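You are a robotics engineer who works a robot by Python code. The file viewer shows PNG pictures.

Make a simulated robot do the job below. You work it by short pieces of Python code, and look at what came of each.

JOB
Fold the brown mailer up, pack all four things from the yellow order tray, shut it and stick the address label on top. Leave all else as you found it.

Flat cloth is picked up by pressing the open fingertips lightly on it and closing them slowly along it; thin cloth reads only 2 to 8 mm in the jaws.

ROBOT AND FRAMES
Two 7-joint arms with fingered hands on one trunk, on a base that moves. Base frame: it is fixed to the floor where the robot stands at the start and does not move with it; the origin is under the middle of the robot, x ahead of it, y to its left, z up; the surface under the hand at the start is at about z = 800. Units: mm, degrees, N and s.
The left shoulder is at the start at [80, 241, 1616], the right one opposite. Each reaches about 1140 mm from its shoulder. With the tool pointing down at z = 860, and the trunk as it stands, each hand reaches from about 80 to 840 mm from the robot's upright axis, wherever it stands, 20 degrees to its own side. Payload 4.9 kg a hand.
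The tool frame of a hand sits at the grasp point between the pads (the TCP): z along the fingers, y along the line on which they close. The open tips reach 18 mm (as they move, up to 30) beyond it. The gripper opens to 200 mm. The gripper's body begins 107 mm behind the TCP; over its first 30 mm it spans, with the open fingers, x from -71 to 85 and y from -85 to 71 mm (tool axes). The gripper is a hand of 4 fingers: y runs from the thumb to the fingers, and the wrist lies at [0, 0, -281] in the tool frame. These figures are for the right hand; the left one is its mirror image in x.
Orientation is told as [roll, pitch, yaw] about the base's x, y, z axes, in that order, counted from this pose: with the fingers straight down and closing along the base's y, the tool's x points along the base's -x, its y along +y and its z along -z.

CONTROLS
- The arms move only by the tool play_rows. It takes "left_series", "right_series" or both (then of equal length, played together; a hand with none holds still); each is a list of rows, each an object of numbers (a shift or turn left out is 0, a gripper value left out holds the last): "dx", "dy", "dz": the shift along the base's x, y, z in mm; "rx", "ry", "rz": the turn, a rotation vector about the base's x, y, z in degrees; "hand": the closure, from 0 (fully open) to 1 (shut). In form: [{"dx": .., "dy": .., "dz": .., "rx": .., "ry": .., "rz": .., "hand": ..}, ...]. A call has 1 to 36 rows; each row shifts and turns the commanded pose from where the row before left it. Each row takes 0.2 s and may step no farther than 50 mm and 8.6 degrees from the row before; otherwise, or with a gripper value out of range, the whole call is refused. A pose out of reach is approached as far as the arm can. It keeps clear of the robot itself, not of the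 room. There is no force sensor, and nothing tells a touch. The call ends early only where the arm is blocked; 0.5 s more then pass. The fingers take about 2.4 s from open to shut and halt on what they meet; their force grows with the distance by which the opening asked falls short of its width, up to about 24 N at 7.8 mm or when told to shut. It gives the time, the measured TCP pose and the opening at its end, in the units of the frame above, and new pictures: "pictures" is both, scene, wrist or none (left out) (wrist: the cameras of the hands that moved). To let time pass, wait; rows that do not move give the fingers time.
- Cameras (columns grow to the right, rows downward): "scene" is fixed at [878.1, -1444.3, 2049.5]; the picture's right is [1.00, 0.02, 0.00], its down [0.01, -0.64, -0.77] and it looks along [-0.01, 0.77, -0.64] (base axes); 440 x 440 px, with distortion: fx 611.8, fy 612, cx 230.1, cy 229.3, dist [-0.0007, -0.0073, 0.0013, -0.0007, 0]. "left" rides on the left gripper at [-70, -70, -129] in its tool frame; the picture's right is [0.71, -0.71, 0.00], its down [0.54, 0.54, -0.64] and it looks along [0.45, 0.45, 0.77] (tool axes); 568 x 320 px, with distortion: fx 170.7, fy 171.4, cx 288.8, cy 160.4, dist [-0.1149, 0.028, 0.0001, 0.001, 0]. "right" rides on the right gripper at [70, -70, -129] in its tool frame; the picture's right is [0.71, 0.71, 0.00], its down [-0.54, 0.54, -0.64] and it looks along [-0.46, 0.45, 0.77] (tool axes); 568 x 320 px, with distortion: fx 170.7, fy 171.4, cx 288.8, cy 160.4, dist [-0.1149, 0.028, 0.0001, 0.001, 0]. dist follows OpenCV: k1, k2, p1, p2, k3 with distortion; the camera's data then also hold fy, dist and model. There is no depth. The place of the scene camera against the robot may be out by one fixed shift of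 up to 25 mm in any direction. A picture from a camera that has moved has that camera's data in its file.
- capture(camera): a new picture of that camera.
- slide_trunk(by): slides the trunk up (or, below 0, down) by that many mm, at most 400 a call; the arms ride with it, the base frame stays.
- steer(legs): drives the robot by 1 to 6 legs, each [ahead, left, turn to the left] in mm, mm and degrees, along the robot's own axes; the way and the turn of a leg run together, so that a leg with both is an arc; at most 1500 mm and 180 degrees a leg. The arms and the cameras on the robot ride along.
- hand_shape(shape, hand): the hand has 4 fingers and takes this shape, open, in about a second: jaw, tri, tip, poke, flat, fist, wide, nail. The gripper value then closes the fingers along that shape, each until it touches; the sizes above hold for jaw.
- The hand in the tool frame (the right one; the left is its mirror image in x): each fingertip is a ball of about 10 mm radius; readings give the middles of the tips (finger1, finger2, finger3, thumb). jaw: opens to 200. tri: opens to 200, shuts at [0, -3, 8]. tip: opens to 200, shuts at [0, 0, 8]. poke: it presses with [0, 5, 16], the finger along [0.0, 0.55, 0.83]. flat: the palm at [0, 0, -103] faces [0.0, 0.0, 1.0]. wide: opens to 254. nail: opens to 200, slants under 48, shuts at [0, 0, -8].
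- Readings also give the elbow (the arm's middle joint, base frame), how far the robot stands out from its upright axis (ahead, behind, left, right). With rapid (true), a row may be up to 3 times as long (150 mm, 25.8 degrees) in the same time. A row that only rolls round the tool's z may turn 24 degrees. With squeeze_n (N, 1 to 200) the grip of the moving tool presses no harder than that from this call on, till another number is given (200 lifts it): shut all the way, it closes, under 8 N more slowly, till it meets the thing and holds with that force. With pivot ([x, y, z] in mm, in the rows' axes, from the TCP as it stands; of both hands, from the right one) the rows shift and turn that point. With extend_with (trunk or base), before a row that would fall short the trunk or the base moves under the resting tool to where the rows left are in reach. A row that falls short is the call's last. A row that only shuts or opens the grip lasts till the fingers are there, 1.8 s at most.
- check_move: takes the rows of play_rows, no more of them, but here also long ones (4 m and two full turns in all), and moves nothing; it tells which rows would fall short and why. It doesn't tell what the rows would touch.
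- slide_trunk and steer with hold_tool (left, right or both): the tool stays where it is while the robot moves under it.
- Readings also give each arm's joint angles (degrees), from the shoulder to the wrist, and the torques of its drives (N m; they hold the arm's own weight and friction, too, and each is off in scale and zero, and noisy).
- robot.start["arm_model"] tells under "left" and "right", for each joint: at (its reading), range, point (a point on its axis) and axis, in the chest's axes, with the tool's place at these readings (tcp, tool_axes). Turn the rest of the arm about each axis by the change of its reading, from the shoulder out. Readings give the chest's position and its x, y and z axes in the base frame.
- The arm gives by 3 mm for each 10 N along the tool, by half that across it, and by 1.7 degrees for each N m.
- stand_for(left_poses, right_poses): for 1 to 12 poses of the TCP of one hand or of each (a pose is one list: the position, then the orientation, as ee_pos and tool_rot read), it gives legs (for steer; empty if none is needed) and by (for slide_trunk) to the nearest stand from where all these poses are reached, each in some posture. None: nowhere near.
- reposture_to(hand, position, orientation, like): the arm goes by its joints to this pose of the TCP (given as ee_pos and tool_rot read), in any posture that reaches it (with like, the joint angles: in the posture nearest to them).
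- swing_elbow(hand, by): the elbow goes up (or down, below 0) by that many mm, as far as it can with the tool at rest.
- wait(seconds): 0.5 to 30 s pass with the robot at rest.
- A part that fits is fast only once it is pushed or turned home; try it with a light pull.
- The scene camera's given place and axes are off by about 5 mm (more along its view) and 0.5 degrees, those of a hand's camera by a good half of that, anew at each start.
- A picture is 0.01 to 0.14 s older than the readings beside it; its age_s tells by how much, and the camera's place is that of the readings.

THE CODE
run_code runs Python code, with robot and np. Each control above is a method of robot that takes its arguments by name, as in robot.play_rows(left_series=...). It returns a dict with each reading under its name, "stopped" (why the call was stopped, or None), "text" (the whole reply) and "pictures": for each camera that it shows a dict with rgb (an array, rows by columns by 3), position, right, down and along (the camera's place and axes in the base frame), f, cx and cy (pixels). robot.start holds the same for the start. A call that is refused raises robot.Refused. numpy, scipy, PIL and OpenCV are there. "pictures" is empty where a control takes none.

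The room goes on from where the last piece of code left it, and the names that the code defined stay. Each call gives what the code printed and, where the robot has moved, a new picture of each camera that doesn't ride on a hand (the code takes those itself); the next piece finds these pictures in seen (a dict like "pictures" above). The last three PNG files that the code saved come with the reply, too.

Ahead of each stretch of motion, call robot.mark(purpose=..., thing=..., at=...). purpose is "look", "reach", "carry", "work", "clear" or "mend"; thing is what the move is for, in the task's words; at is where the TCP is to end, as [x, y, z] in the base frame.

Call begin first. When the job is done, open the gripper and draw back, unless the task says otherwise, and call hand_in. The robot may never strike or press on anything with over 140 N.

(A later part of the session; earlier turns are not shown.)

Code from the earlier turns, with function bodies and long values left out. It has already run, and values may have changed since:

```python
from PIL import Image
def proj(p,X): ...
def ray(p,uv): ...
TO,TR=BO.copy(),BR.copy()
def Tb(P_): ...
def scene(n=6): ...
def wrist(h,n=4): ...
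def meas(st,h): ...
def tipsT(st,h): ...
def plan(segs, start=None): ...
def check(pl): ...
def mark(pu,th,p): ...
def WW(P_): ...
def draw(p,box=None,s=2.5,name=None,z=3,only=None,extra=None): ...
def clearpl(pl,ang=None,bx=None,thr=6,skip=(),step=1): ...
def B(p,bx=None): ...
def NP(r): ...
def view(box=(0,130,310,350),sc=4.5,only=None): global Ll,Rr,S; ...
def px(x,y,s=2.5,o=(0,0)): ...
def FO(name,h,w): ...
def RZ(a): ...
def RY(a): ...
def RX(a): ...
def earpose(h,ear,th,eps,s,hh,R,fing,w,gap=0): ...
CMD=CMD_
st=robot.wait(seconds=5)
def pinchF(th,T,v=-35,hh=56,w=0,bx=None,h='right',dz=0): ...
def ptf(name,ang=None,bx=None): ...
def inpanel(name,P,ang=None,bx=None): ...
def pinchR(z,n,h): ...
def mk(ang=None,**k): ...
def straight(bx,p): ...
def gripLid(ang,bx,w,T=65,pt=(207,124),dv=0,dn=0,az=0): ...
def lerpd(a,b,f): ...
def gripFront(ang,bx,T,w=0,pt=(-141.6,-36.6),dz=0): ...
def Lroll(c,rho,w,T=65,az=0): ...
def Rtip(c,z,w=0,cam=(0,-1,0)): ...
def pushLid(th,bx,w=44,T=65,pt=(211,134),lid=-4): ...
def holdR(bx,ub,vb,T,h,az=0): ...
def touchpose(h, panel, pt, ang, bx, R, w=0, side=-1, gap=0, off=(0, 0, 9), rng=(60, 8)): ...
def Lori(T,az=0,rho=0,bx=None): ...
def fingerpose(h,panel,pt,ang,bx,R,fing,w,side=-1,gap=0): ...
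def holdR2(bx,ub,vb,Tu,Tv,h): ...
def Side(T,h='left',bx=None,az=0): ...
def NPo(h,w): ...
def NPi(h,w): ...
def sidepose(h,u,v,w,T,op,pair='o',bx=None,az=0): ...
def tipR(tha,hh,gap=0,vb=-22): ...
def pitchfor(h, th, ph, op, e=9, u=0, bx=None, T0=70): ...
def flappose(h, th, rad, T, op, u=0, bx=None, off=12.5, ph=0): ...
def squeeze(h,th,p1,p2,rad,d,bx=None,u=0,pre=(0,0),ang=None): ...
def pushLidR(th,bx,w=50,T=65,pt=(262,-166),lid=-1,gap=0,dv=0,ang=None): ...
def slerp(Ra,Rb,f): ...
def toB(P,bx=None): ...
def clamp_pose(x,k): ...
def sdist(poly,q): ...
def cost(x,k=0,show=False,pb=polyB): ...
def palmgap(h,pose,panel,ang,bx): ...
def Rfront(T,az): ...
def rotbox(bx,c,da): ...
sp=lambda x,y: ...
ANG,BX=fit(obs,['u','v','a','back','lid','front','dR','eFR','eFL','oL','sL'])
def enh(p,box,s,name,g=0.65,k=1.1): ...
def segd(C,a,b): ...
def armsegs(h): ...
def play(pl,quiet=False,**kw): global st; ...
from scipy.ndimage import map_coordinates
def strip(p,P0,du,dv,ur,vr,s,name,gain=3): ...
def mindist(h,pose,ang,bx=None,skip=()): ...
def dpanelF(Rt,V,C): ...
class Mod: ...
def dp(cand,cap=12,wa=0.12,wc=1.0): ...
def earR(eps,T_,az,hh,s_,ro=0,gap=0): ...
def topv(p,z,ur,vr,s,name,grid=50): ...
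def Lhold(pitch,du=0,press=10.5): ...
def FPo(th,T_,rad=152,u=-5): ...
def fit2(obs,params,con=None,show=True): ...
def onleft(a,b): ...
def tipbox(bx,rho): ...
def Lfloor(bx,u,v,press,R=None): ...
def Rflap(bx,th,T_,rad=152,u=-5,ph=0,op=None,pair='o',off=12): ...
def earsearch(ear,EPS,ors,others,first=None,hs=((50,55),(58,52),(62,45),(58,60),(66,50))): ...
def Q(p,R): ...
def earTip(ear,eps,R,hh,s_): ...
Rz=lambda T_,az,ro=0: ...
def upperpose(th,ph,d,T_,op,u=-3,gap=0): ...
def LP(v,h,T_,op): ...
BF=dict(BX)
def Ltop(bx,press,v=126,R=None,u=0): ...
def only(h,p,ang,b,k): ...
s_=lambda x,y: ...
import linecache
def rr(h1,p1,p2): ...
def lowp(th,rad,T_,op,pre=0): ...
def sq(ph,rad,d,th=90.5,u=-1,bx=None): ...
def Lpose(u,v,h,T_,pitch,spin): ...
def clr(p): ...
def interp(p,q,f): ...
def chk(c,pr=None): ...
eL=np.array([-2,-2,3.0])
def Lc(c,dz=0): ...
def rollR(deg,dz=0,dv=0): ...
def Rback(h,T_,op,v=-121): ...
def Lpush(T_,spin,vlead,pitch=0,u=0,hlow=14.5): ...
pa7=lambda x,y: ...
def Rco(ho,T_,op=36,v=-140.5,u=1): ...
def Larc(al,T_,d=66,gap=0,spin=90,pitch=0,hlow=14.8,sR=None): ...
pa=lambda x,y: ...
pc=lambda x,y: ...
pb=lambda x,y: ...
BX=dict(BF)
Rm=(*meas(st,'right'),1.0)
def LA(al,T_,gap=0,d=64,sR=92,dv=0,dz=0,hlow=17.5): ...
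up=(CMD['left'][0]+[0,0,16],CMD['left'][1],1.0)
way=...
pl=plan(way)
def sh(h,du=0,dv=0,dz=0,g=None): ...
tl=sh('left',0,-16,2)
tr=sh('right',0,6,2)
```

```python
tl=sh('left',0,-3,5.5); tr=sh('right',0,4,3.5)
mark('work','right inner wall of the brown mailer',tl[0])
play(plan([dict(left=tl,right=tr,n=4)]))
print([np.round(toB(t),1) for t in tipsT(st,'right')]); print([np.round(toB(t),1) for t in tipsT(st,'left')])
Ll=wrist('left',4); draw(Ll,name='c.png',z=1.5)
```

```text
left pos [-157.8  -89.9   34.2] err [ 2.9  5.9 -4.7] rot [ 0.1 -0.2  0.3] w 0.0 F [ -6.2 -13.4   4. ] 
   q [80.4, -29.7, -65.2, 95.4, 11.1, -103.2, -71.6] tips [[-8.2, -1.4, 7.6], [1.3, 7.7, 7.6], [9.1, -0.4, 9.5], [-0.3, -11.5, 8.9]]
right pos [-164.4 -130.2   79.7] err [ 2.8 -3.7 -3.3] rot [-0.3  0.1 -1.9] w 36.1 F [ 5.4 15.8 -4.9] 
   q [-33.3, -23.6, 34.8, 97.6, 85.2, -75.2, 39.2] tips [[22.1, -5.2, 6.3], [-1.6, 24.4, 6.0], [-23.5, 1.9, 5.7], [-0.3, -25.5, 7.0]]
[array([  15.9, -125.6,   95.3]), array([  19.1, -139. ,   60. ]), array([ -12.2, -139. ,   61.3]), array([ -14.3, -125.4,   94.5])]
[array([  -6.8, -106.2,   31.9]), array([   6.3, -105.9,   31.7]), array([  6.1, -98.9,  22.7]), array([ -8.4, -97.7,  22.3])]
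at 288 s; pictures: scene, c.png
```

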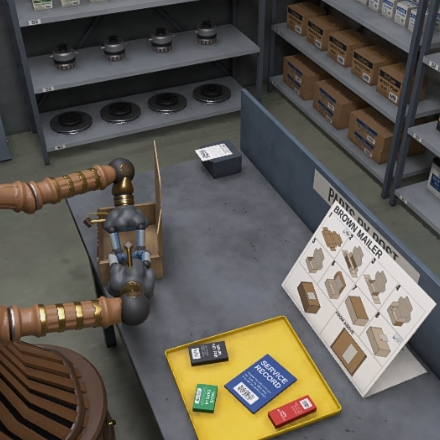

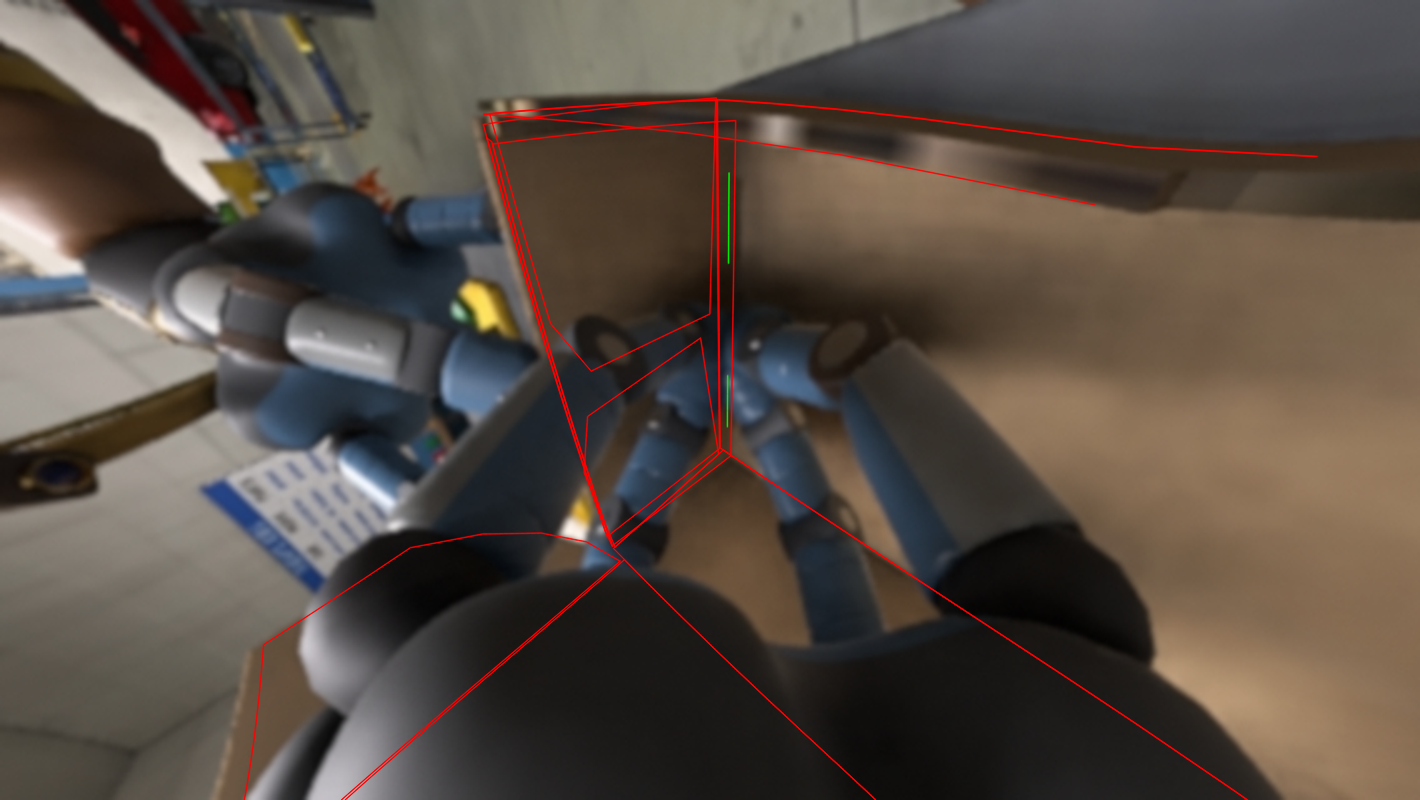

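```python
tl=sh('left',0,-7,0); tl2=sh('left',0,-7,-6); tr=sh('right',0,2,0); tr2=sh('right',0,2,-7)
mark('work','right inner wall of the brown mailer',tl2[0])
play(plan([dict(left=tl,right=tr,n=2),dict(left=tl2,right=tr2,n=3)]))
print([np.round(toB(t),1) for t in tipsT(st,'right')]); print([np.round(toB(t),1) for t in tipsT(st,'left')])
print(st['text'][:200])
ANG.update(oR=90,sR=85,iR=95)
view((0,110,310,330))
Ll=wrist('left',8); enh(Ll,(220,30,340,150),9,'b.png',0.6)
```

```text
left pos [-157.   -91.    33.3] err [ 5.5 11.6  0.4] rot [-0.3 -0.3  0.4] w 0.0 F [ -7.9 -22.7  -8.9] 
   q [80.6, -29.6, -65.3, 94.8, 11.5, -102.8, -71.6] tips [[-8.5, -2.2, 7.9], [1.3, 7.7, 7.6], [9.2, -2.3, 9.2], [0.1, -11.5, 10.3]]
right pos [-165.3 -131.    77.6] err [ 1.5 -6.5  1.6] rot [-0.3 -0.  -2.3] w 38.4 F [  4.2  24.6 -14.2] 
   q [-33.1, -23.3, 34.9, 96.7, 85.5, -75.1, 38.5] tips [[24.6, -4.9, 7.3], [-0.6, 23.3, 5.4], [-22.2, 1.0, 5.1], [0.1, -27.1, 7.2]]
[array([  17.4, -125.2,   94.3]), array([  18.6, -140.1,   59.5]), array([ -12.5, -140. ,   60.8]), array([ -15.6, -125.6,   93.6])]
[array([  -6.5, -107. ,   30.6]), array([   7.4, -106.8,   30.9]), array([  5.9, -98.7,  21.1]), array([ -7. , -99.5,  20.1])]
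t: 289.7
left_ee_pos: [594.5, -150.8, 833.3]
left_tool_rot: [33.8, -28.7, -133.7]
left_gripper_width: 0.0
left_shape: jaw
left_fingertips: [[-8.5, -2.2, 7.9], [1.3, 7.7, 7.6], [9.2, -2.3, 9.2], [0.1,
at 290 s; pictures: scene, a.png, c.png, b.png
```

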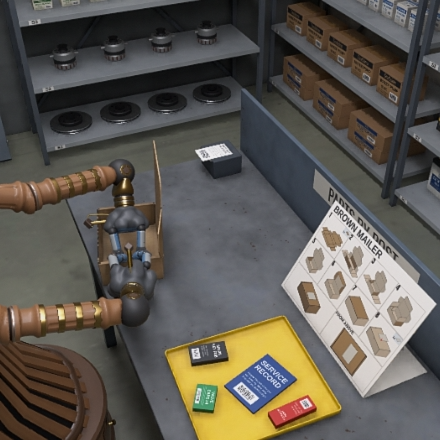

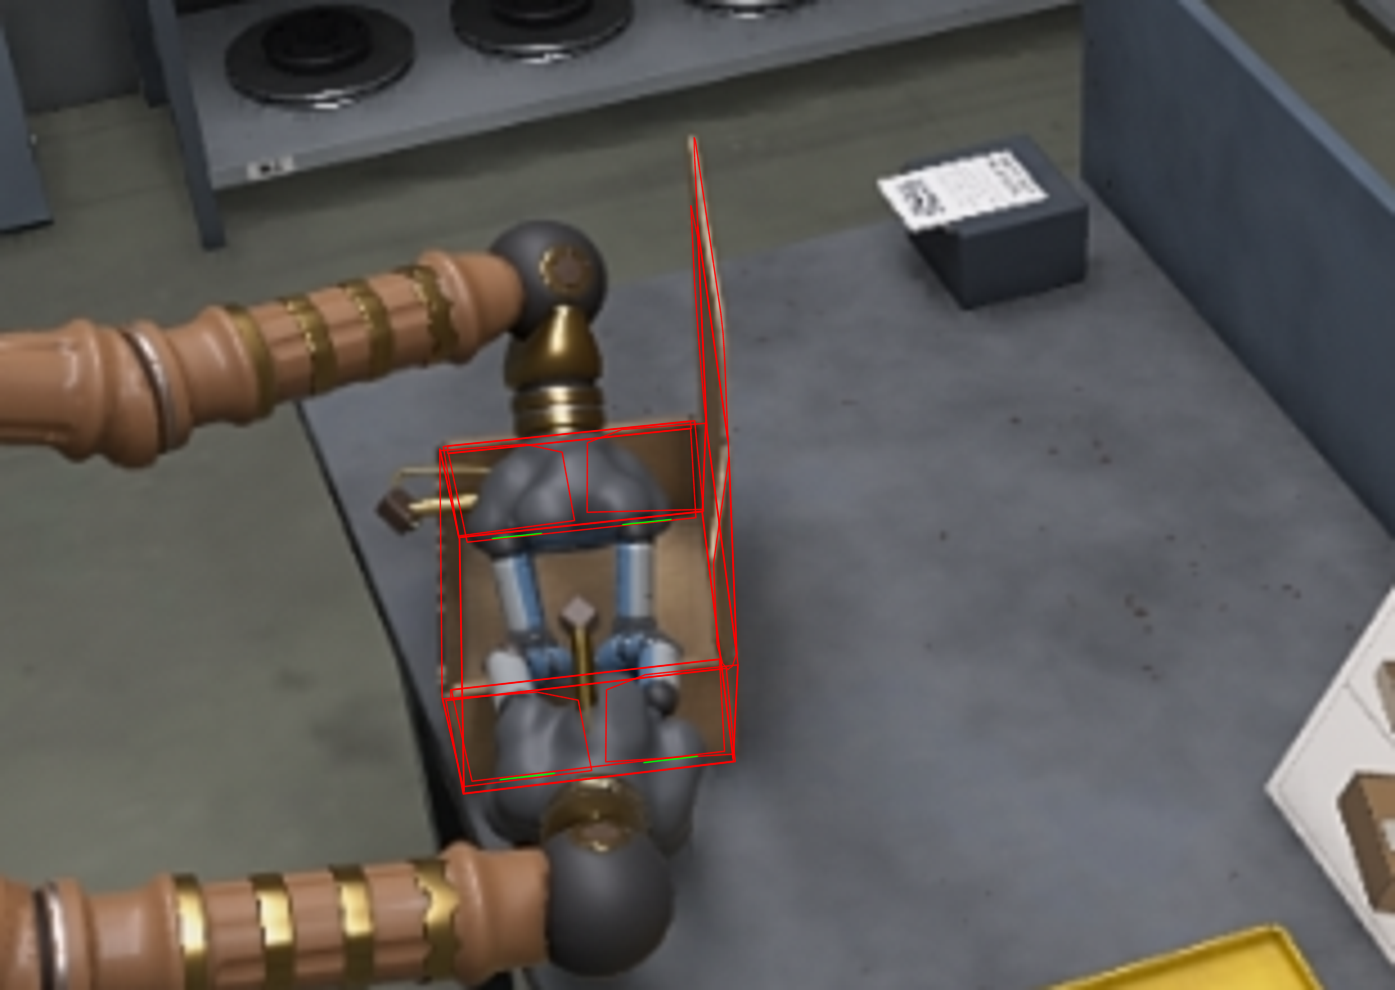

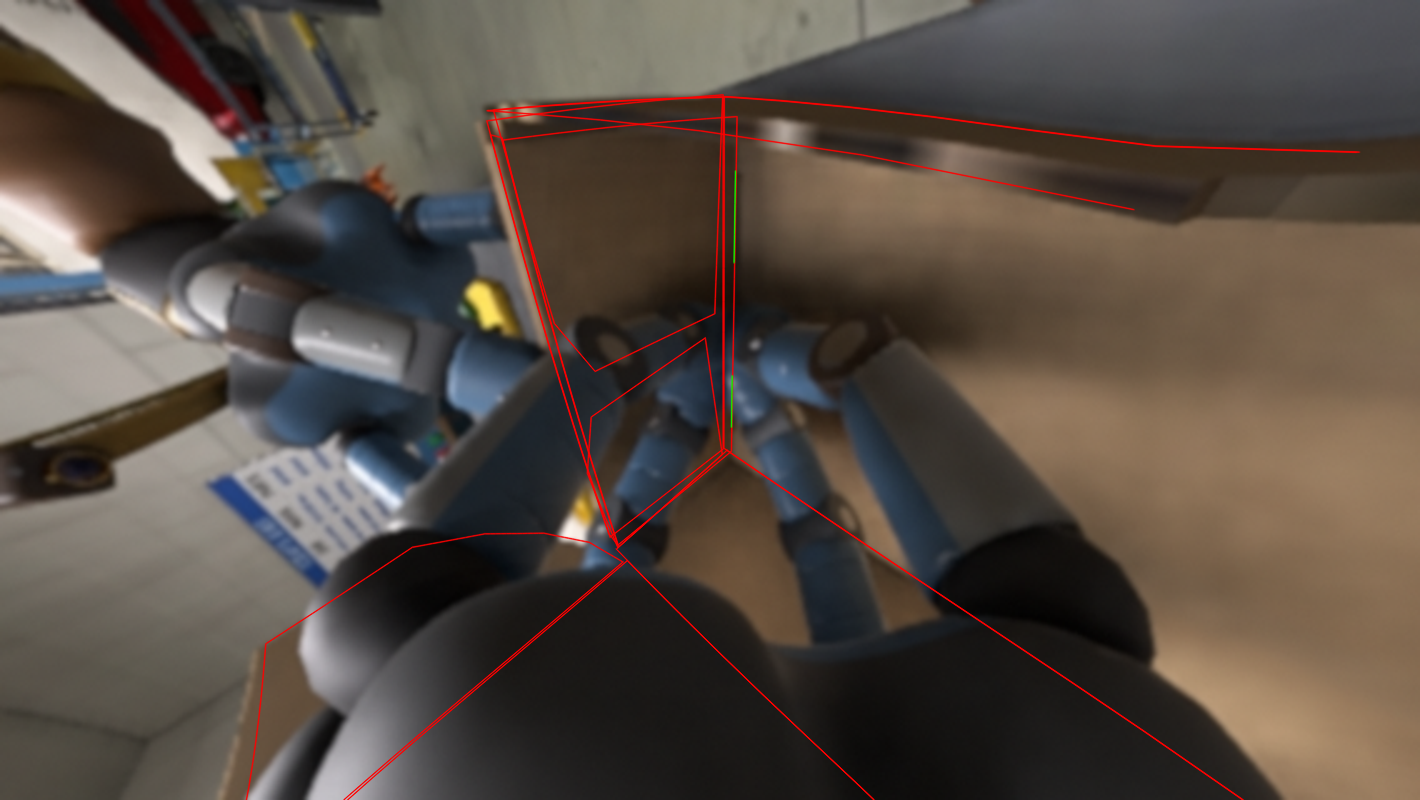

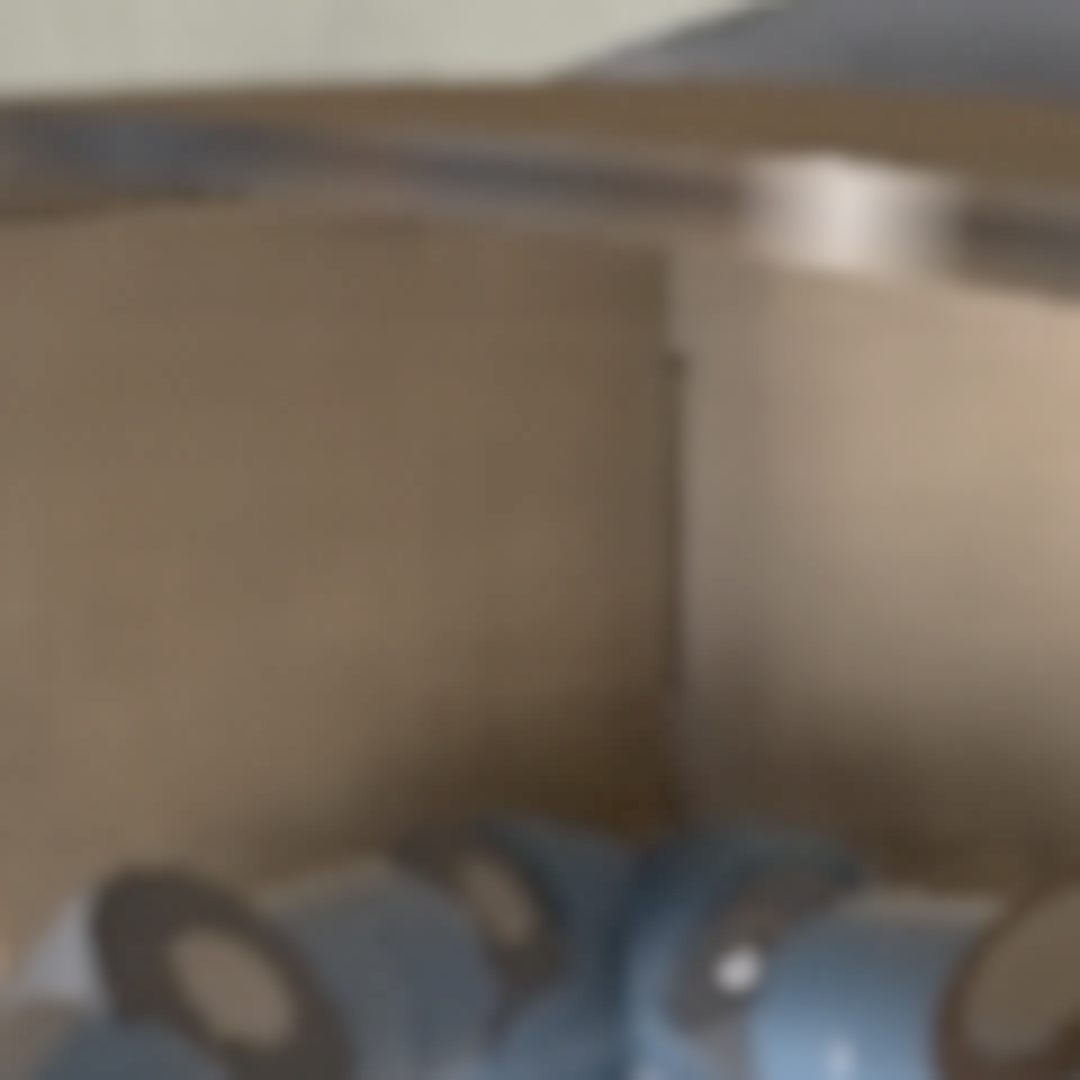

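```python
Ll=wrist('left',12); Rr=wrist('right',12)
enh(Ll,(175,30,245,150),10,'a.png',0.6); enh(Rr,(260,110,320,160),18,'b.png',0.7)
print(np.round(toB(Tb(Ll['position'])),1),np.round(toB(Tb(Rr['position'])),1))
im=Ll['rgb'].astype(float).mean(2)
for y in (60,64,75,85,95,102,110,115): print(y,np.round(im[y,288:302]).astype(int))
```

```text
[-97.1 -12.8 127.5] [   5.8 -225.8  213.2]
60 [39 39 38 38 38 41 49 57 62 63 63 64 64 65]
64 [40 39 39 38 38 40 48 56 61 63 65 66 67 68]
75 [42 41 41 41 41 39 38 44 56 65 68 69 69 69]
85 [40 40 40 40 39 36 34 42 56 66 69 69 69 68]
95 [40 39 39 39 38 35 32 38 50 58 60 60 60 60]
102 [32 32 31 31 30 28 26 30 39 45 45 45 45 44]
110 [22 21 21 21 21 22 23 26 28 29 30 30 30 30]
115 [19 18 18 17 17 17 19 20 22 24 25 25 25 24]
at 290 s; pictures: a.png, b.png
```

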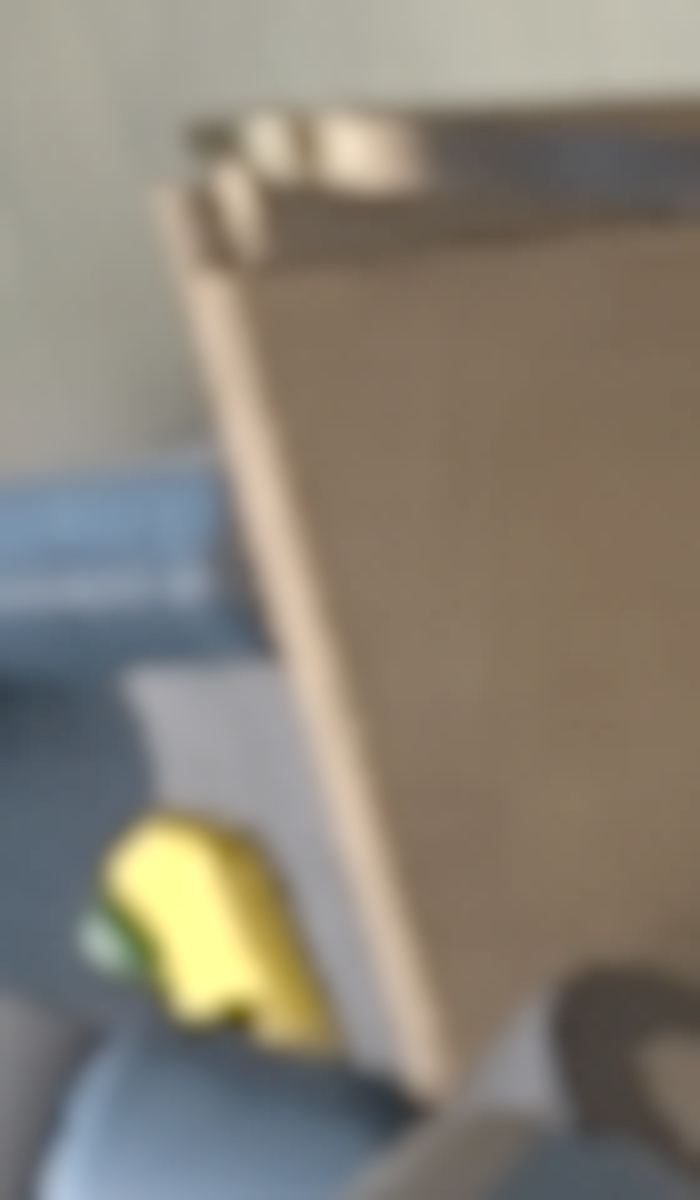

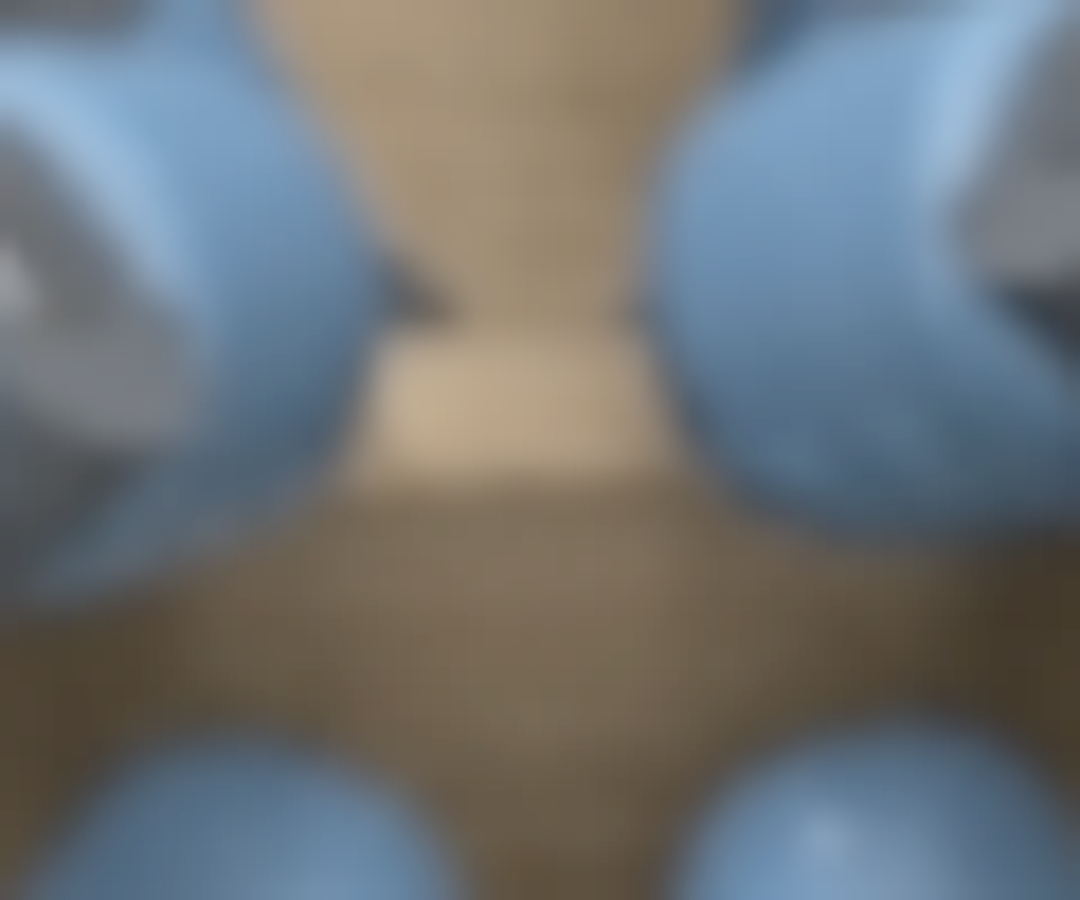

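```python
def edges_profile(p,pts,dirv,n=61,span=9):
    im=p['rgb'].astype(float).mean(2); t=np.linspace(-span,span,n); out=[]
    for c in pts:
        xy=np.array(c)[None]+t[:,None]*np.array(dirv)[None]
        out.append(map_coordinates(im,[xy[:,1],xy[:,0]],order=3))
    return t,np.mean(out,0)
im=Ll['rgb'].astype(float).mean(2)
for y in (66,72,80,88,96,104,112,120): print(y,np.round(im[y,190:222]).astype(int))
im=Rr['rgb'].astype(float).mean(2)
print(np.round(im[124:142,284:293].mean(1)).astype(int))
def ray2(p,xy):
    c=toB(Tb(p['position'])); d=RZ(-BX['a'])@(ray(p,xy)[0]@TR); return c,d
def cross2(r1,r2):
    (c1,d1),(c2,d2)=r1,r2; t=np.linalg.solve(np.array([d1[1:],-d2[1:]]).T,c2[1:]-c1[1:]); return np.round((c1+t[0]*d1)[1:],1)
print(cross2(ray2(Ll,px(243,500,10,(175,30))),ray2(Rr,px(520,482,18,(260,110)))),cross2(ray2(Ll,px(290,500,10,(175,30))),ray2(Rr,px(520,328,18,(260,110)))))
```

```text
66 [ 82  82  80  80  86 105 124 130 124 107  84  66  57  56  56  56  56  56  56  55  55  56  56  57  56  57  57  57  57  56  56  56]
72 [ 77  74  72  69  67  72  87 114 135 138 125 103  80  65  59  58  57  57  57  57  57  57  57  57  56  57  58  58  58  56  55  55]
80 [ 85  87  87  85  82  77  68  64  80 111 136 145 135 108  81  63  57  57  59  59  59  59  60  59  59  59  60  59  58  57  56  56]
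88 [ 83  85  93  95  91  78  62  52  47  47  64  95 124 141 136 116  90  70  61  60  61  61  61  61  61  61  61  61  61  60  60  61]
96 [ 68  68  69  69  69  69  71  73  76  77  77  76  81 101 126 141 139 121  96  72  60  58  60  61  62  62  62  62  62  63  63  63]
104 [ 85 101 107 107 106 106 106 106 104 101 100 100 102 104 106 115 127 136 135 122  98  76  63  60  61  61  60  60  60  59  59  59]
112 [ 98  97  89  81  74  68  67  70  71  73  80  88  95 101 103 104 105 111 125 138 140 125  98  73  60  57  57  57  57  57  57  56]
120 [178 188 189 190 191 189 177 148 115  88  72  61  54  54  68  86  99 103 101 100 109 124 130 121 100  76  60  55  56  56  56  57]
[ 92  92  90  90  99 109 116 118 117 116 114 106  89  74  67  67  68  68]
[-126.7   86.9] [-116.9   87.7]
at 290 s; pictures: none, as the robot has not moved
```

```python
l1=sh('left',0,11,5); r1=sh('right',0,-9,7)
l2=Lc((0,-62,46,40,0,90)); r2=sh('right',0,-30,22)
l3=Lc((0,-5,95,28,0,90)); r3=sh('right',0,-75,55)
pl=plan([dict(left=l1,right=r1,n=2),dict(left=l2,right=r2,v=25),dict(left=l3,right=r3,v=35)])
clearpl(pl,thr=3)
mark('clear','right inner wall of the brown mailer',l3[0])
play(pl)
BX=dict(BF); BX['v']+=3
ANG.update(oR=90,sR=88,iR=92)
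view((0,110,310,330))
```

```text
0 ['l:f11-eFR 0', 'l:f21-eBR 0', 'l:f1tip-oR 2', 'l:f11-sR -0', 'l:f1tip-iR -7', 'r:f3tip-eFR -4', 'r:f2tip-eBR -5', 'r:f2tip-oR -6', 'r:f1tip-sR -1', 'r:f1tip-iR 1', 'LR f21-f2tip -2']
1 ['l:f1tip-iR -1', 'r:f3tip-eFR 0', 'r:f2tip-eBR -1', 'r:f2tip-oR -2', 'LR f21-f2tip 8']
left pos [-135.    -2.7   95.7] err [ 1.7 -0.3 -2.3] rot [-0.3 -0.2  0. ] w 0.0 F [-0.3  0.1 -0.5] 
   q [78.7, -25.7, -69.5, 109.2, 2.1, -110.9, -67.6] tips [[-8.6, -1.1, 9.1], [0.5, 9.0, 8.9], [8.9, -0.9, 8.2], [0.2, -9.8, 8.8]]
right pos [-183.2 -195.5  127.2] err [ 2.2  1.7 -3.8] rot [-0.2  0.1 -1.6] w 36.6 F [-0.3  2.2 -0.4] 
   q [-32.0, -26.3, 42.0, 103.3, 87.5, -83.5, 42.0] tips [[28.2, -0.2, 8.4], [0.2, 27.8, 7.8], [-27.8, -1.0, 7.9], [0.2, -27.8, 8.1]]
at 292 s; pictures: scene, a.png, b.png, c.png
```

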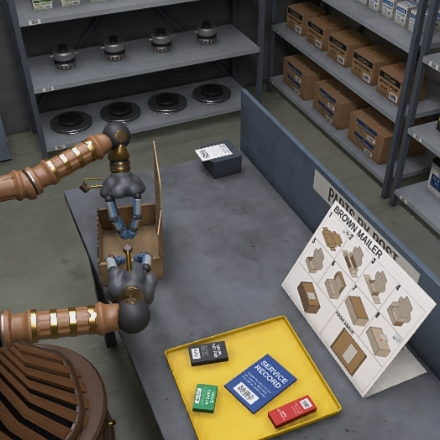

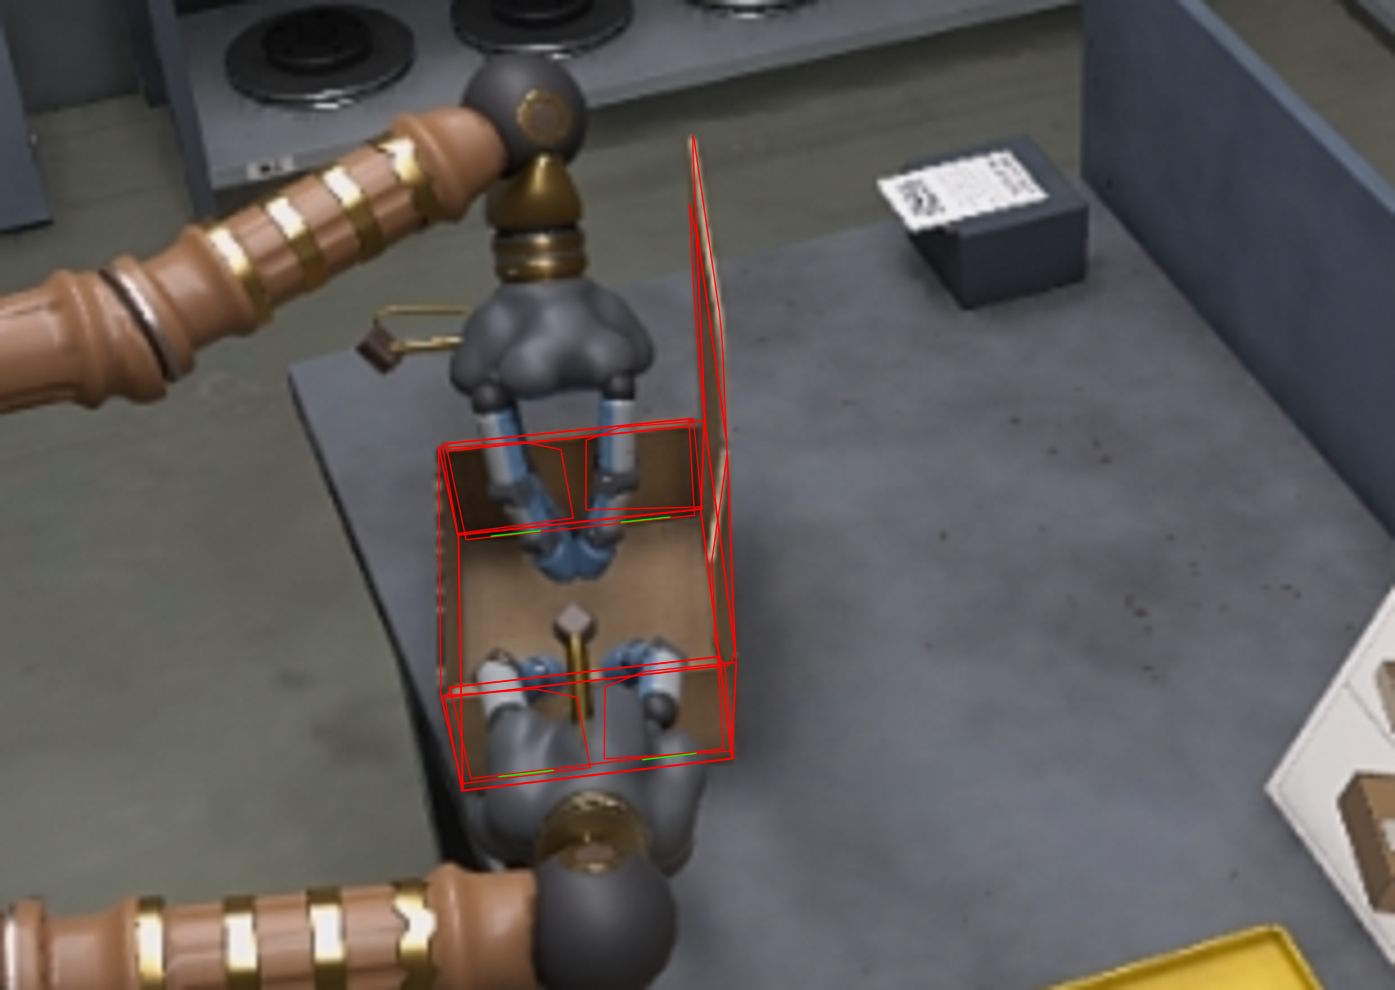

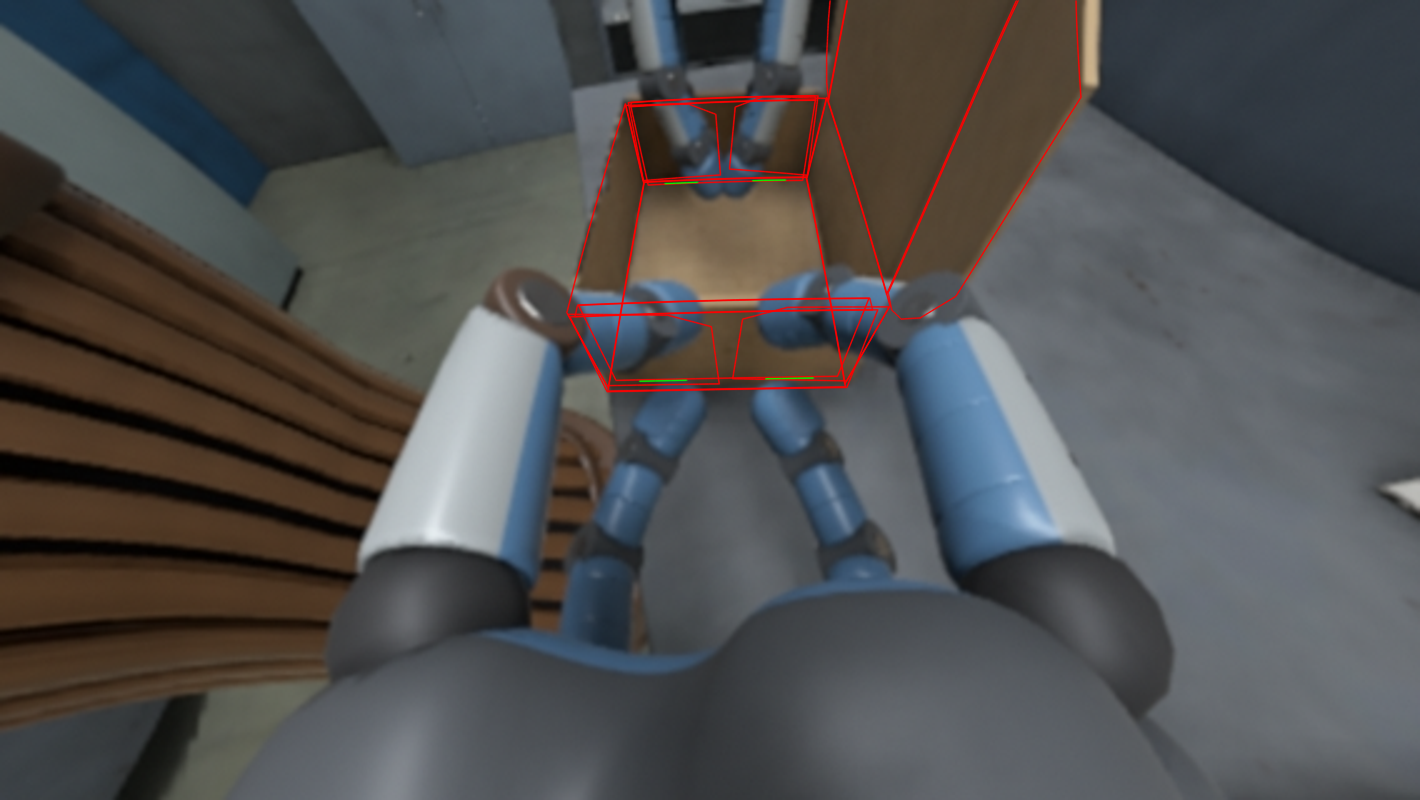

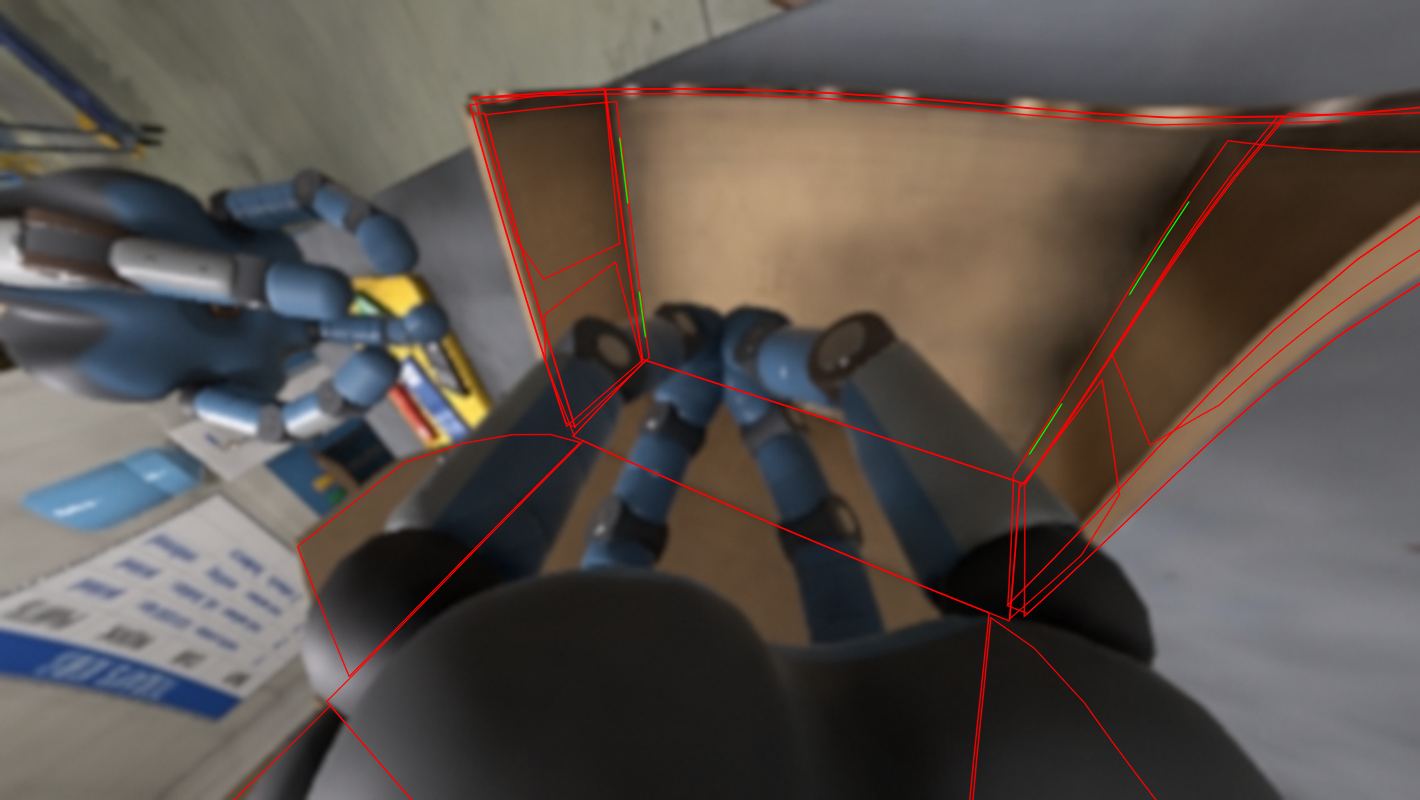

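```python
Ll=wrist('left',12); Rr=wrist('right',12); S=scene(8)
vb=RZ(BX['a'])@np.array([0,1,0.]); ub=RZ(BX['a'])@np.array([1,0,0.])
a1=strip(Ll,B([0,-122,3]),ub,vb,(-90,90),(-18,18),7,None,3)
a2=strip(Ll,B([0,122,3]),ub,-vb,(-90,90),(-18,18),7,None,3)
a3=strip(Rr,B([0,122,3]),ub,-vb,(-90,90),(-18,18),7,None,3)
a4=strip(S,B([0,122,3]),ub,-vb,(-90,90),(-18,18),7,None,3)
Image.fromarray(np.vstack([a1,a2,a3,a4])).save('a.png')
enh(Ll,(170,25,300,190),7,'b.png',0.6)
enh(S,(150,305,350,440),7,'c.png',0.9,1.0)
```

```text
at 292 s; pictures: a.png, b.png, c.png
```

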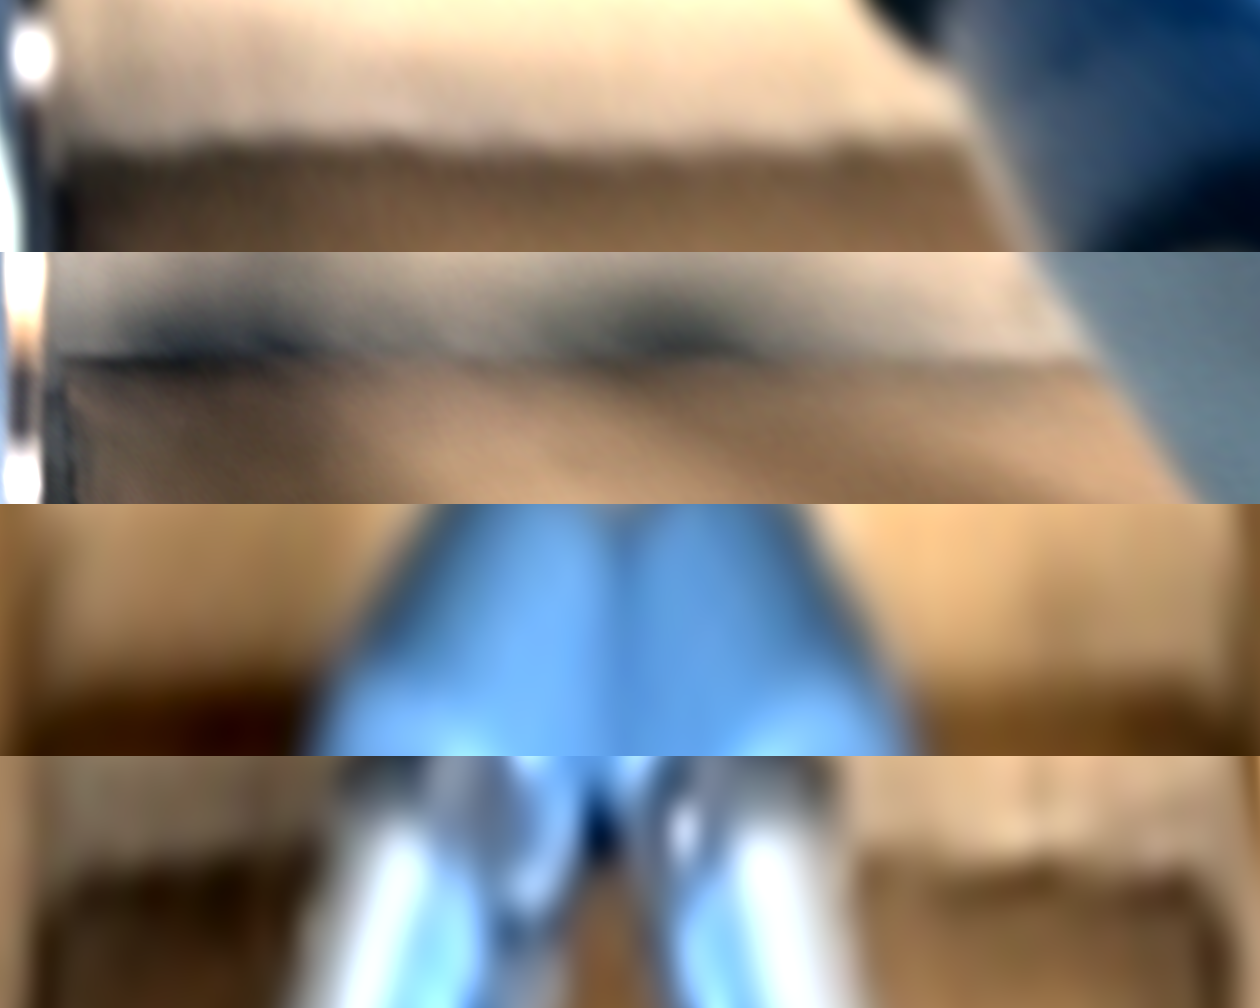

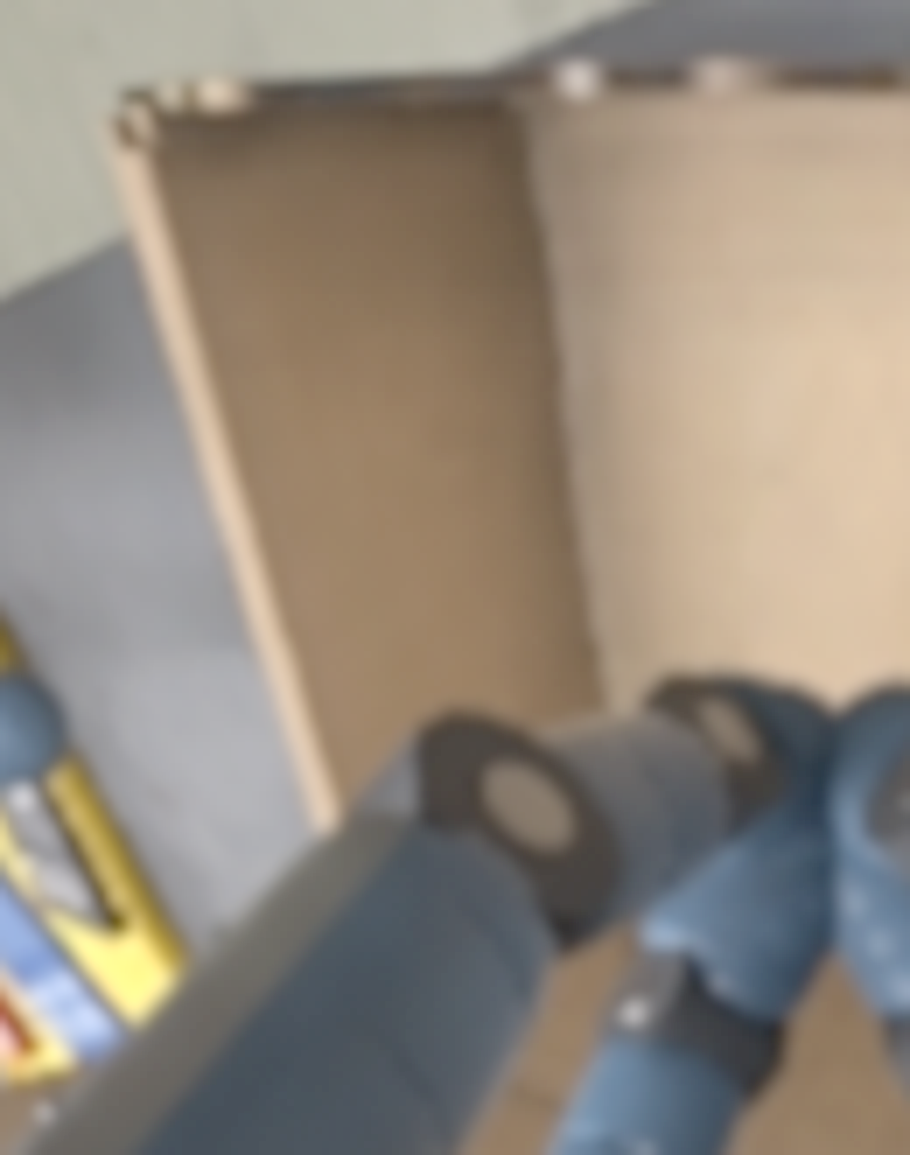

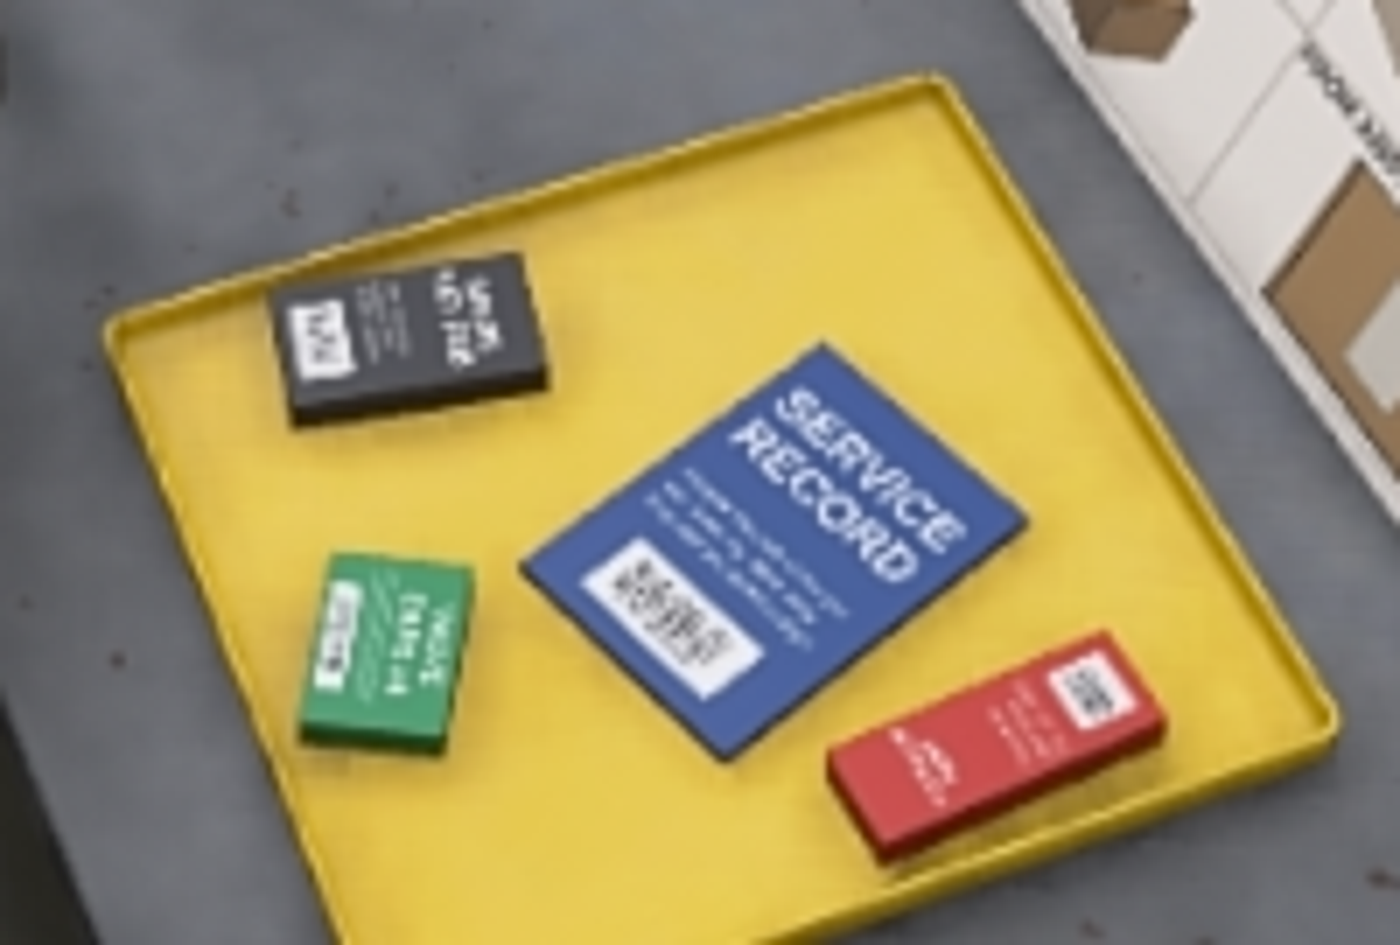

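```python
def footline(p,side,us,bx=None,rng_=9):
    bx=bx or BX; s=1 if side=='L' else -1; out=[]
    im=p['rgb'].astype(float); g=im.mean(2)
    for u0 in us:
        vs=np.arange(-rng_,rng_+.01,.25); prof=[]
        for du in np.linspace(-3,3,5):
            Qp=np.array([B([u0+du,s*(122+v),3],bx) for v in vs]); uv=proj(p,WW(Qp))
            prof.append(map_coordinates(g,[uv[:,1],uv[:,0]],order=3))
        pr=np.mean(prof,0); d=-np.gradient(pr); i=d.argmax(); w=np.clip(d-0.5*d[i],0,None); w[np.abs(vs-vs[i])>5]=0
        out.append(round(float((w*vs).sum()/w.sum()),1))
    return out
us=list(range(-76,50,7)); print(us)
print('R',footline(Ll,'R',us)); print(np.round(toB(Tb(Ll['position']))))
print('L',footline(Ll,'L',us))
us2=list(range(36,80,5)); print(us2,footline(Rr,'L',us2,rng_=14),footline(S,'L',us2,rng_=14))
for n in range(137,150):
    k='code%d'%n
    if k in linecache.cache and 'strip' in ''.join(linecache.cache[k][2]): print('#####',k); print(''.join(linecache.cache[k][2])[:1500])
```

```text
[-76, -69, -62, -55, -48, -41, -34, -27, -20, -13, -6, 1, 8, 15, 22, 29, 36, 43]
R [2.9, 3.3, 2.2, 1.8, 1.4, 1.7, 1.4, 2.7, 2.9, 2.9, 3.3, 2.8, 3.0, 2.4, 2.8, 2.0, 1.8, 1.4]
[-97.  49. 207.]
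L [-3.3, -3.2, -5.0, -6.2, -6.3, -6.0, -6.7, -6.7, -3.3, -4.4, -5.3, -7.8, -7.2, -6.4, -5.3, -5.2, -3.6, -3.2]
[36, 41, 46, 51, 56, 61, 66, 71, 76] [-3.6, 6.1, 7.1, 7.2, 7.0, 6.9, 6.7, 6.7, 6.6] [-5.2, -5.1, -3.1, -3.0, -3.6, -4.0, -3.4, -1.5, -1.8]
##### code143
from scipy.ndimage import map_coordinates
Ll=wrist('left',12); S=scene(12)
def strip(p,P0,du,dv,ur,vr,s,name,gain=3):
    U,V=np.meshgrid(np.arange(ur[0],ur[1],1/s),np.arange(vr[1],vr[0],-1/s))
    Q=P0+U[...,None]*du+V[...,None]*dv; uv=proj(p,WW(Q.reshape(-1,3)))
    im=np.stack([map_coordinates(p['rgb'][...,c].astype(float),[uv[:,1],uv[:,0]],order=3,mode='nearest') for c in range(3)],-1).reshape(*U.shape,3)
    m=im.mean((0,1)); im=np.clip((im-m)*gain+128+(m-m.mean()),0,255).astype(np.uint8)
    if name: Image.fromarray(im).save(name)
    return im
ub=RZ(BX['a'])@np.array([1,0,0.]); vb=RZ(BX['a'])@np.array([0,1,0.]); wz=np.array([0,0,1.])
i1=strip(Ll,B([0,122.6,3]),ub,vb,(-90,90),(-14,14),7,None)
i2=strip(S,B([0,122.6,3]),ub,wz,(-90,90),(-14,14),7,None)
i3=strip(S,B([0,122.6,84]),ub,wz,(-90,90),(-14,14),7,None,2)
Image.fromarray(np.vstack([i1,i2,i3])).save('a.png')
at 292 s; pictures: none, as the robot has not moved
```

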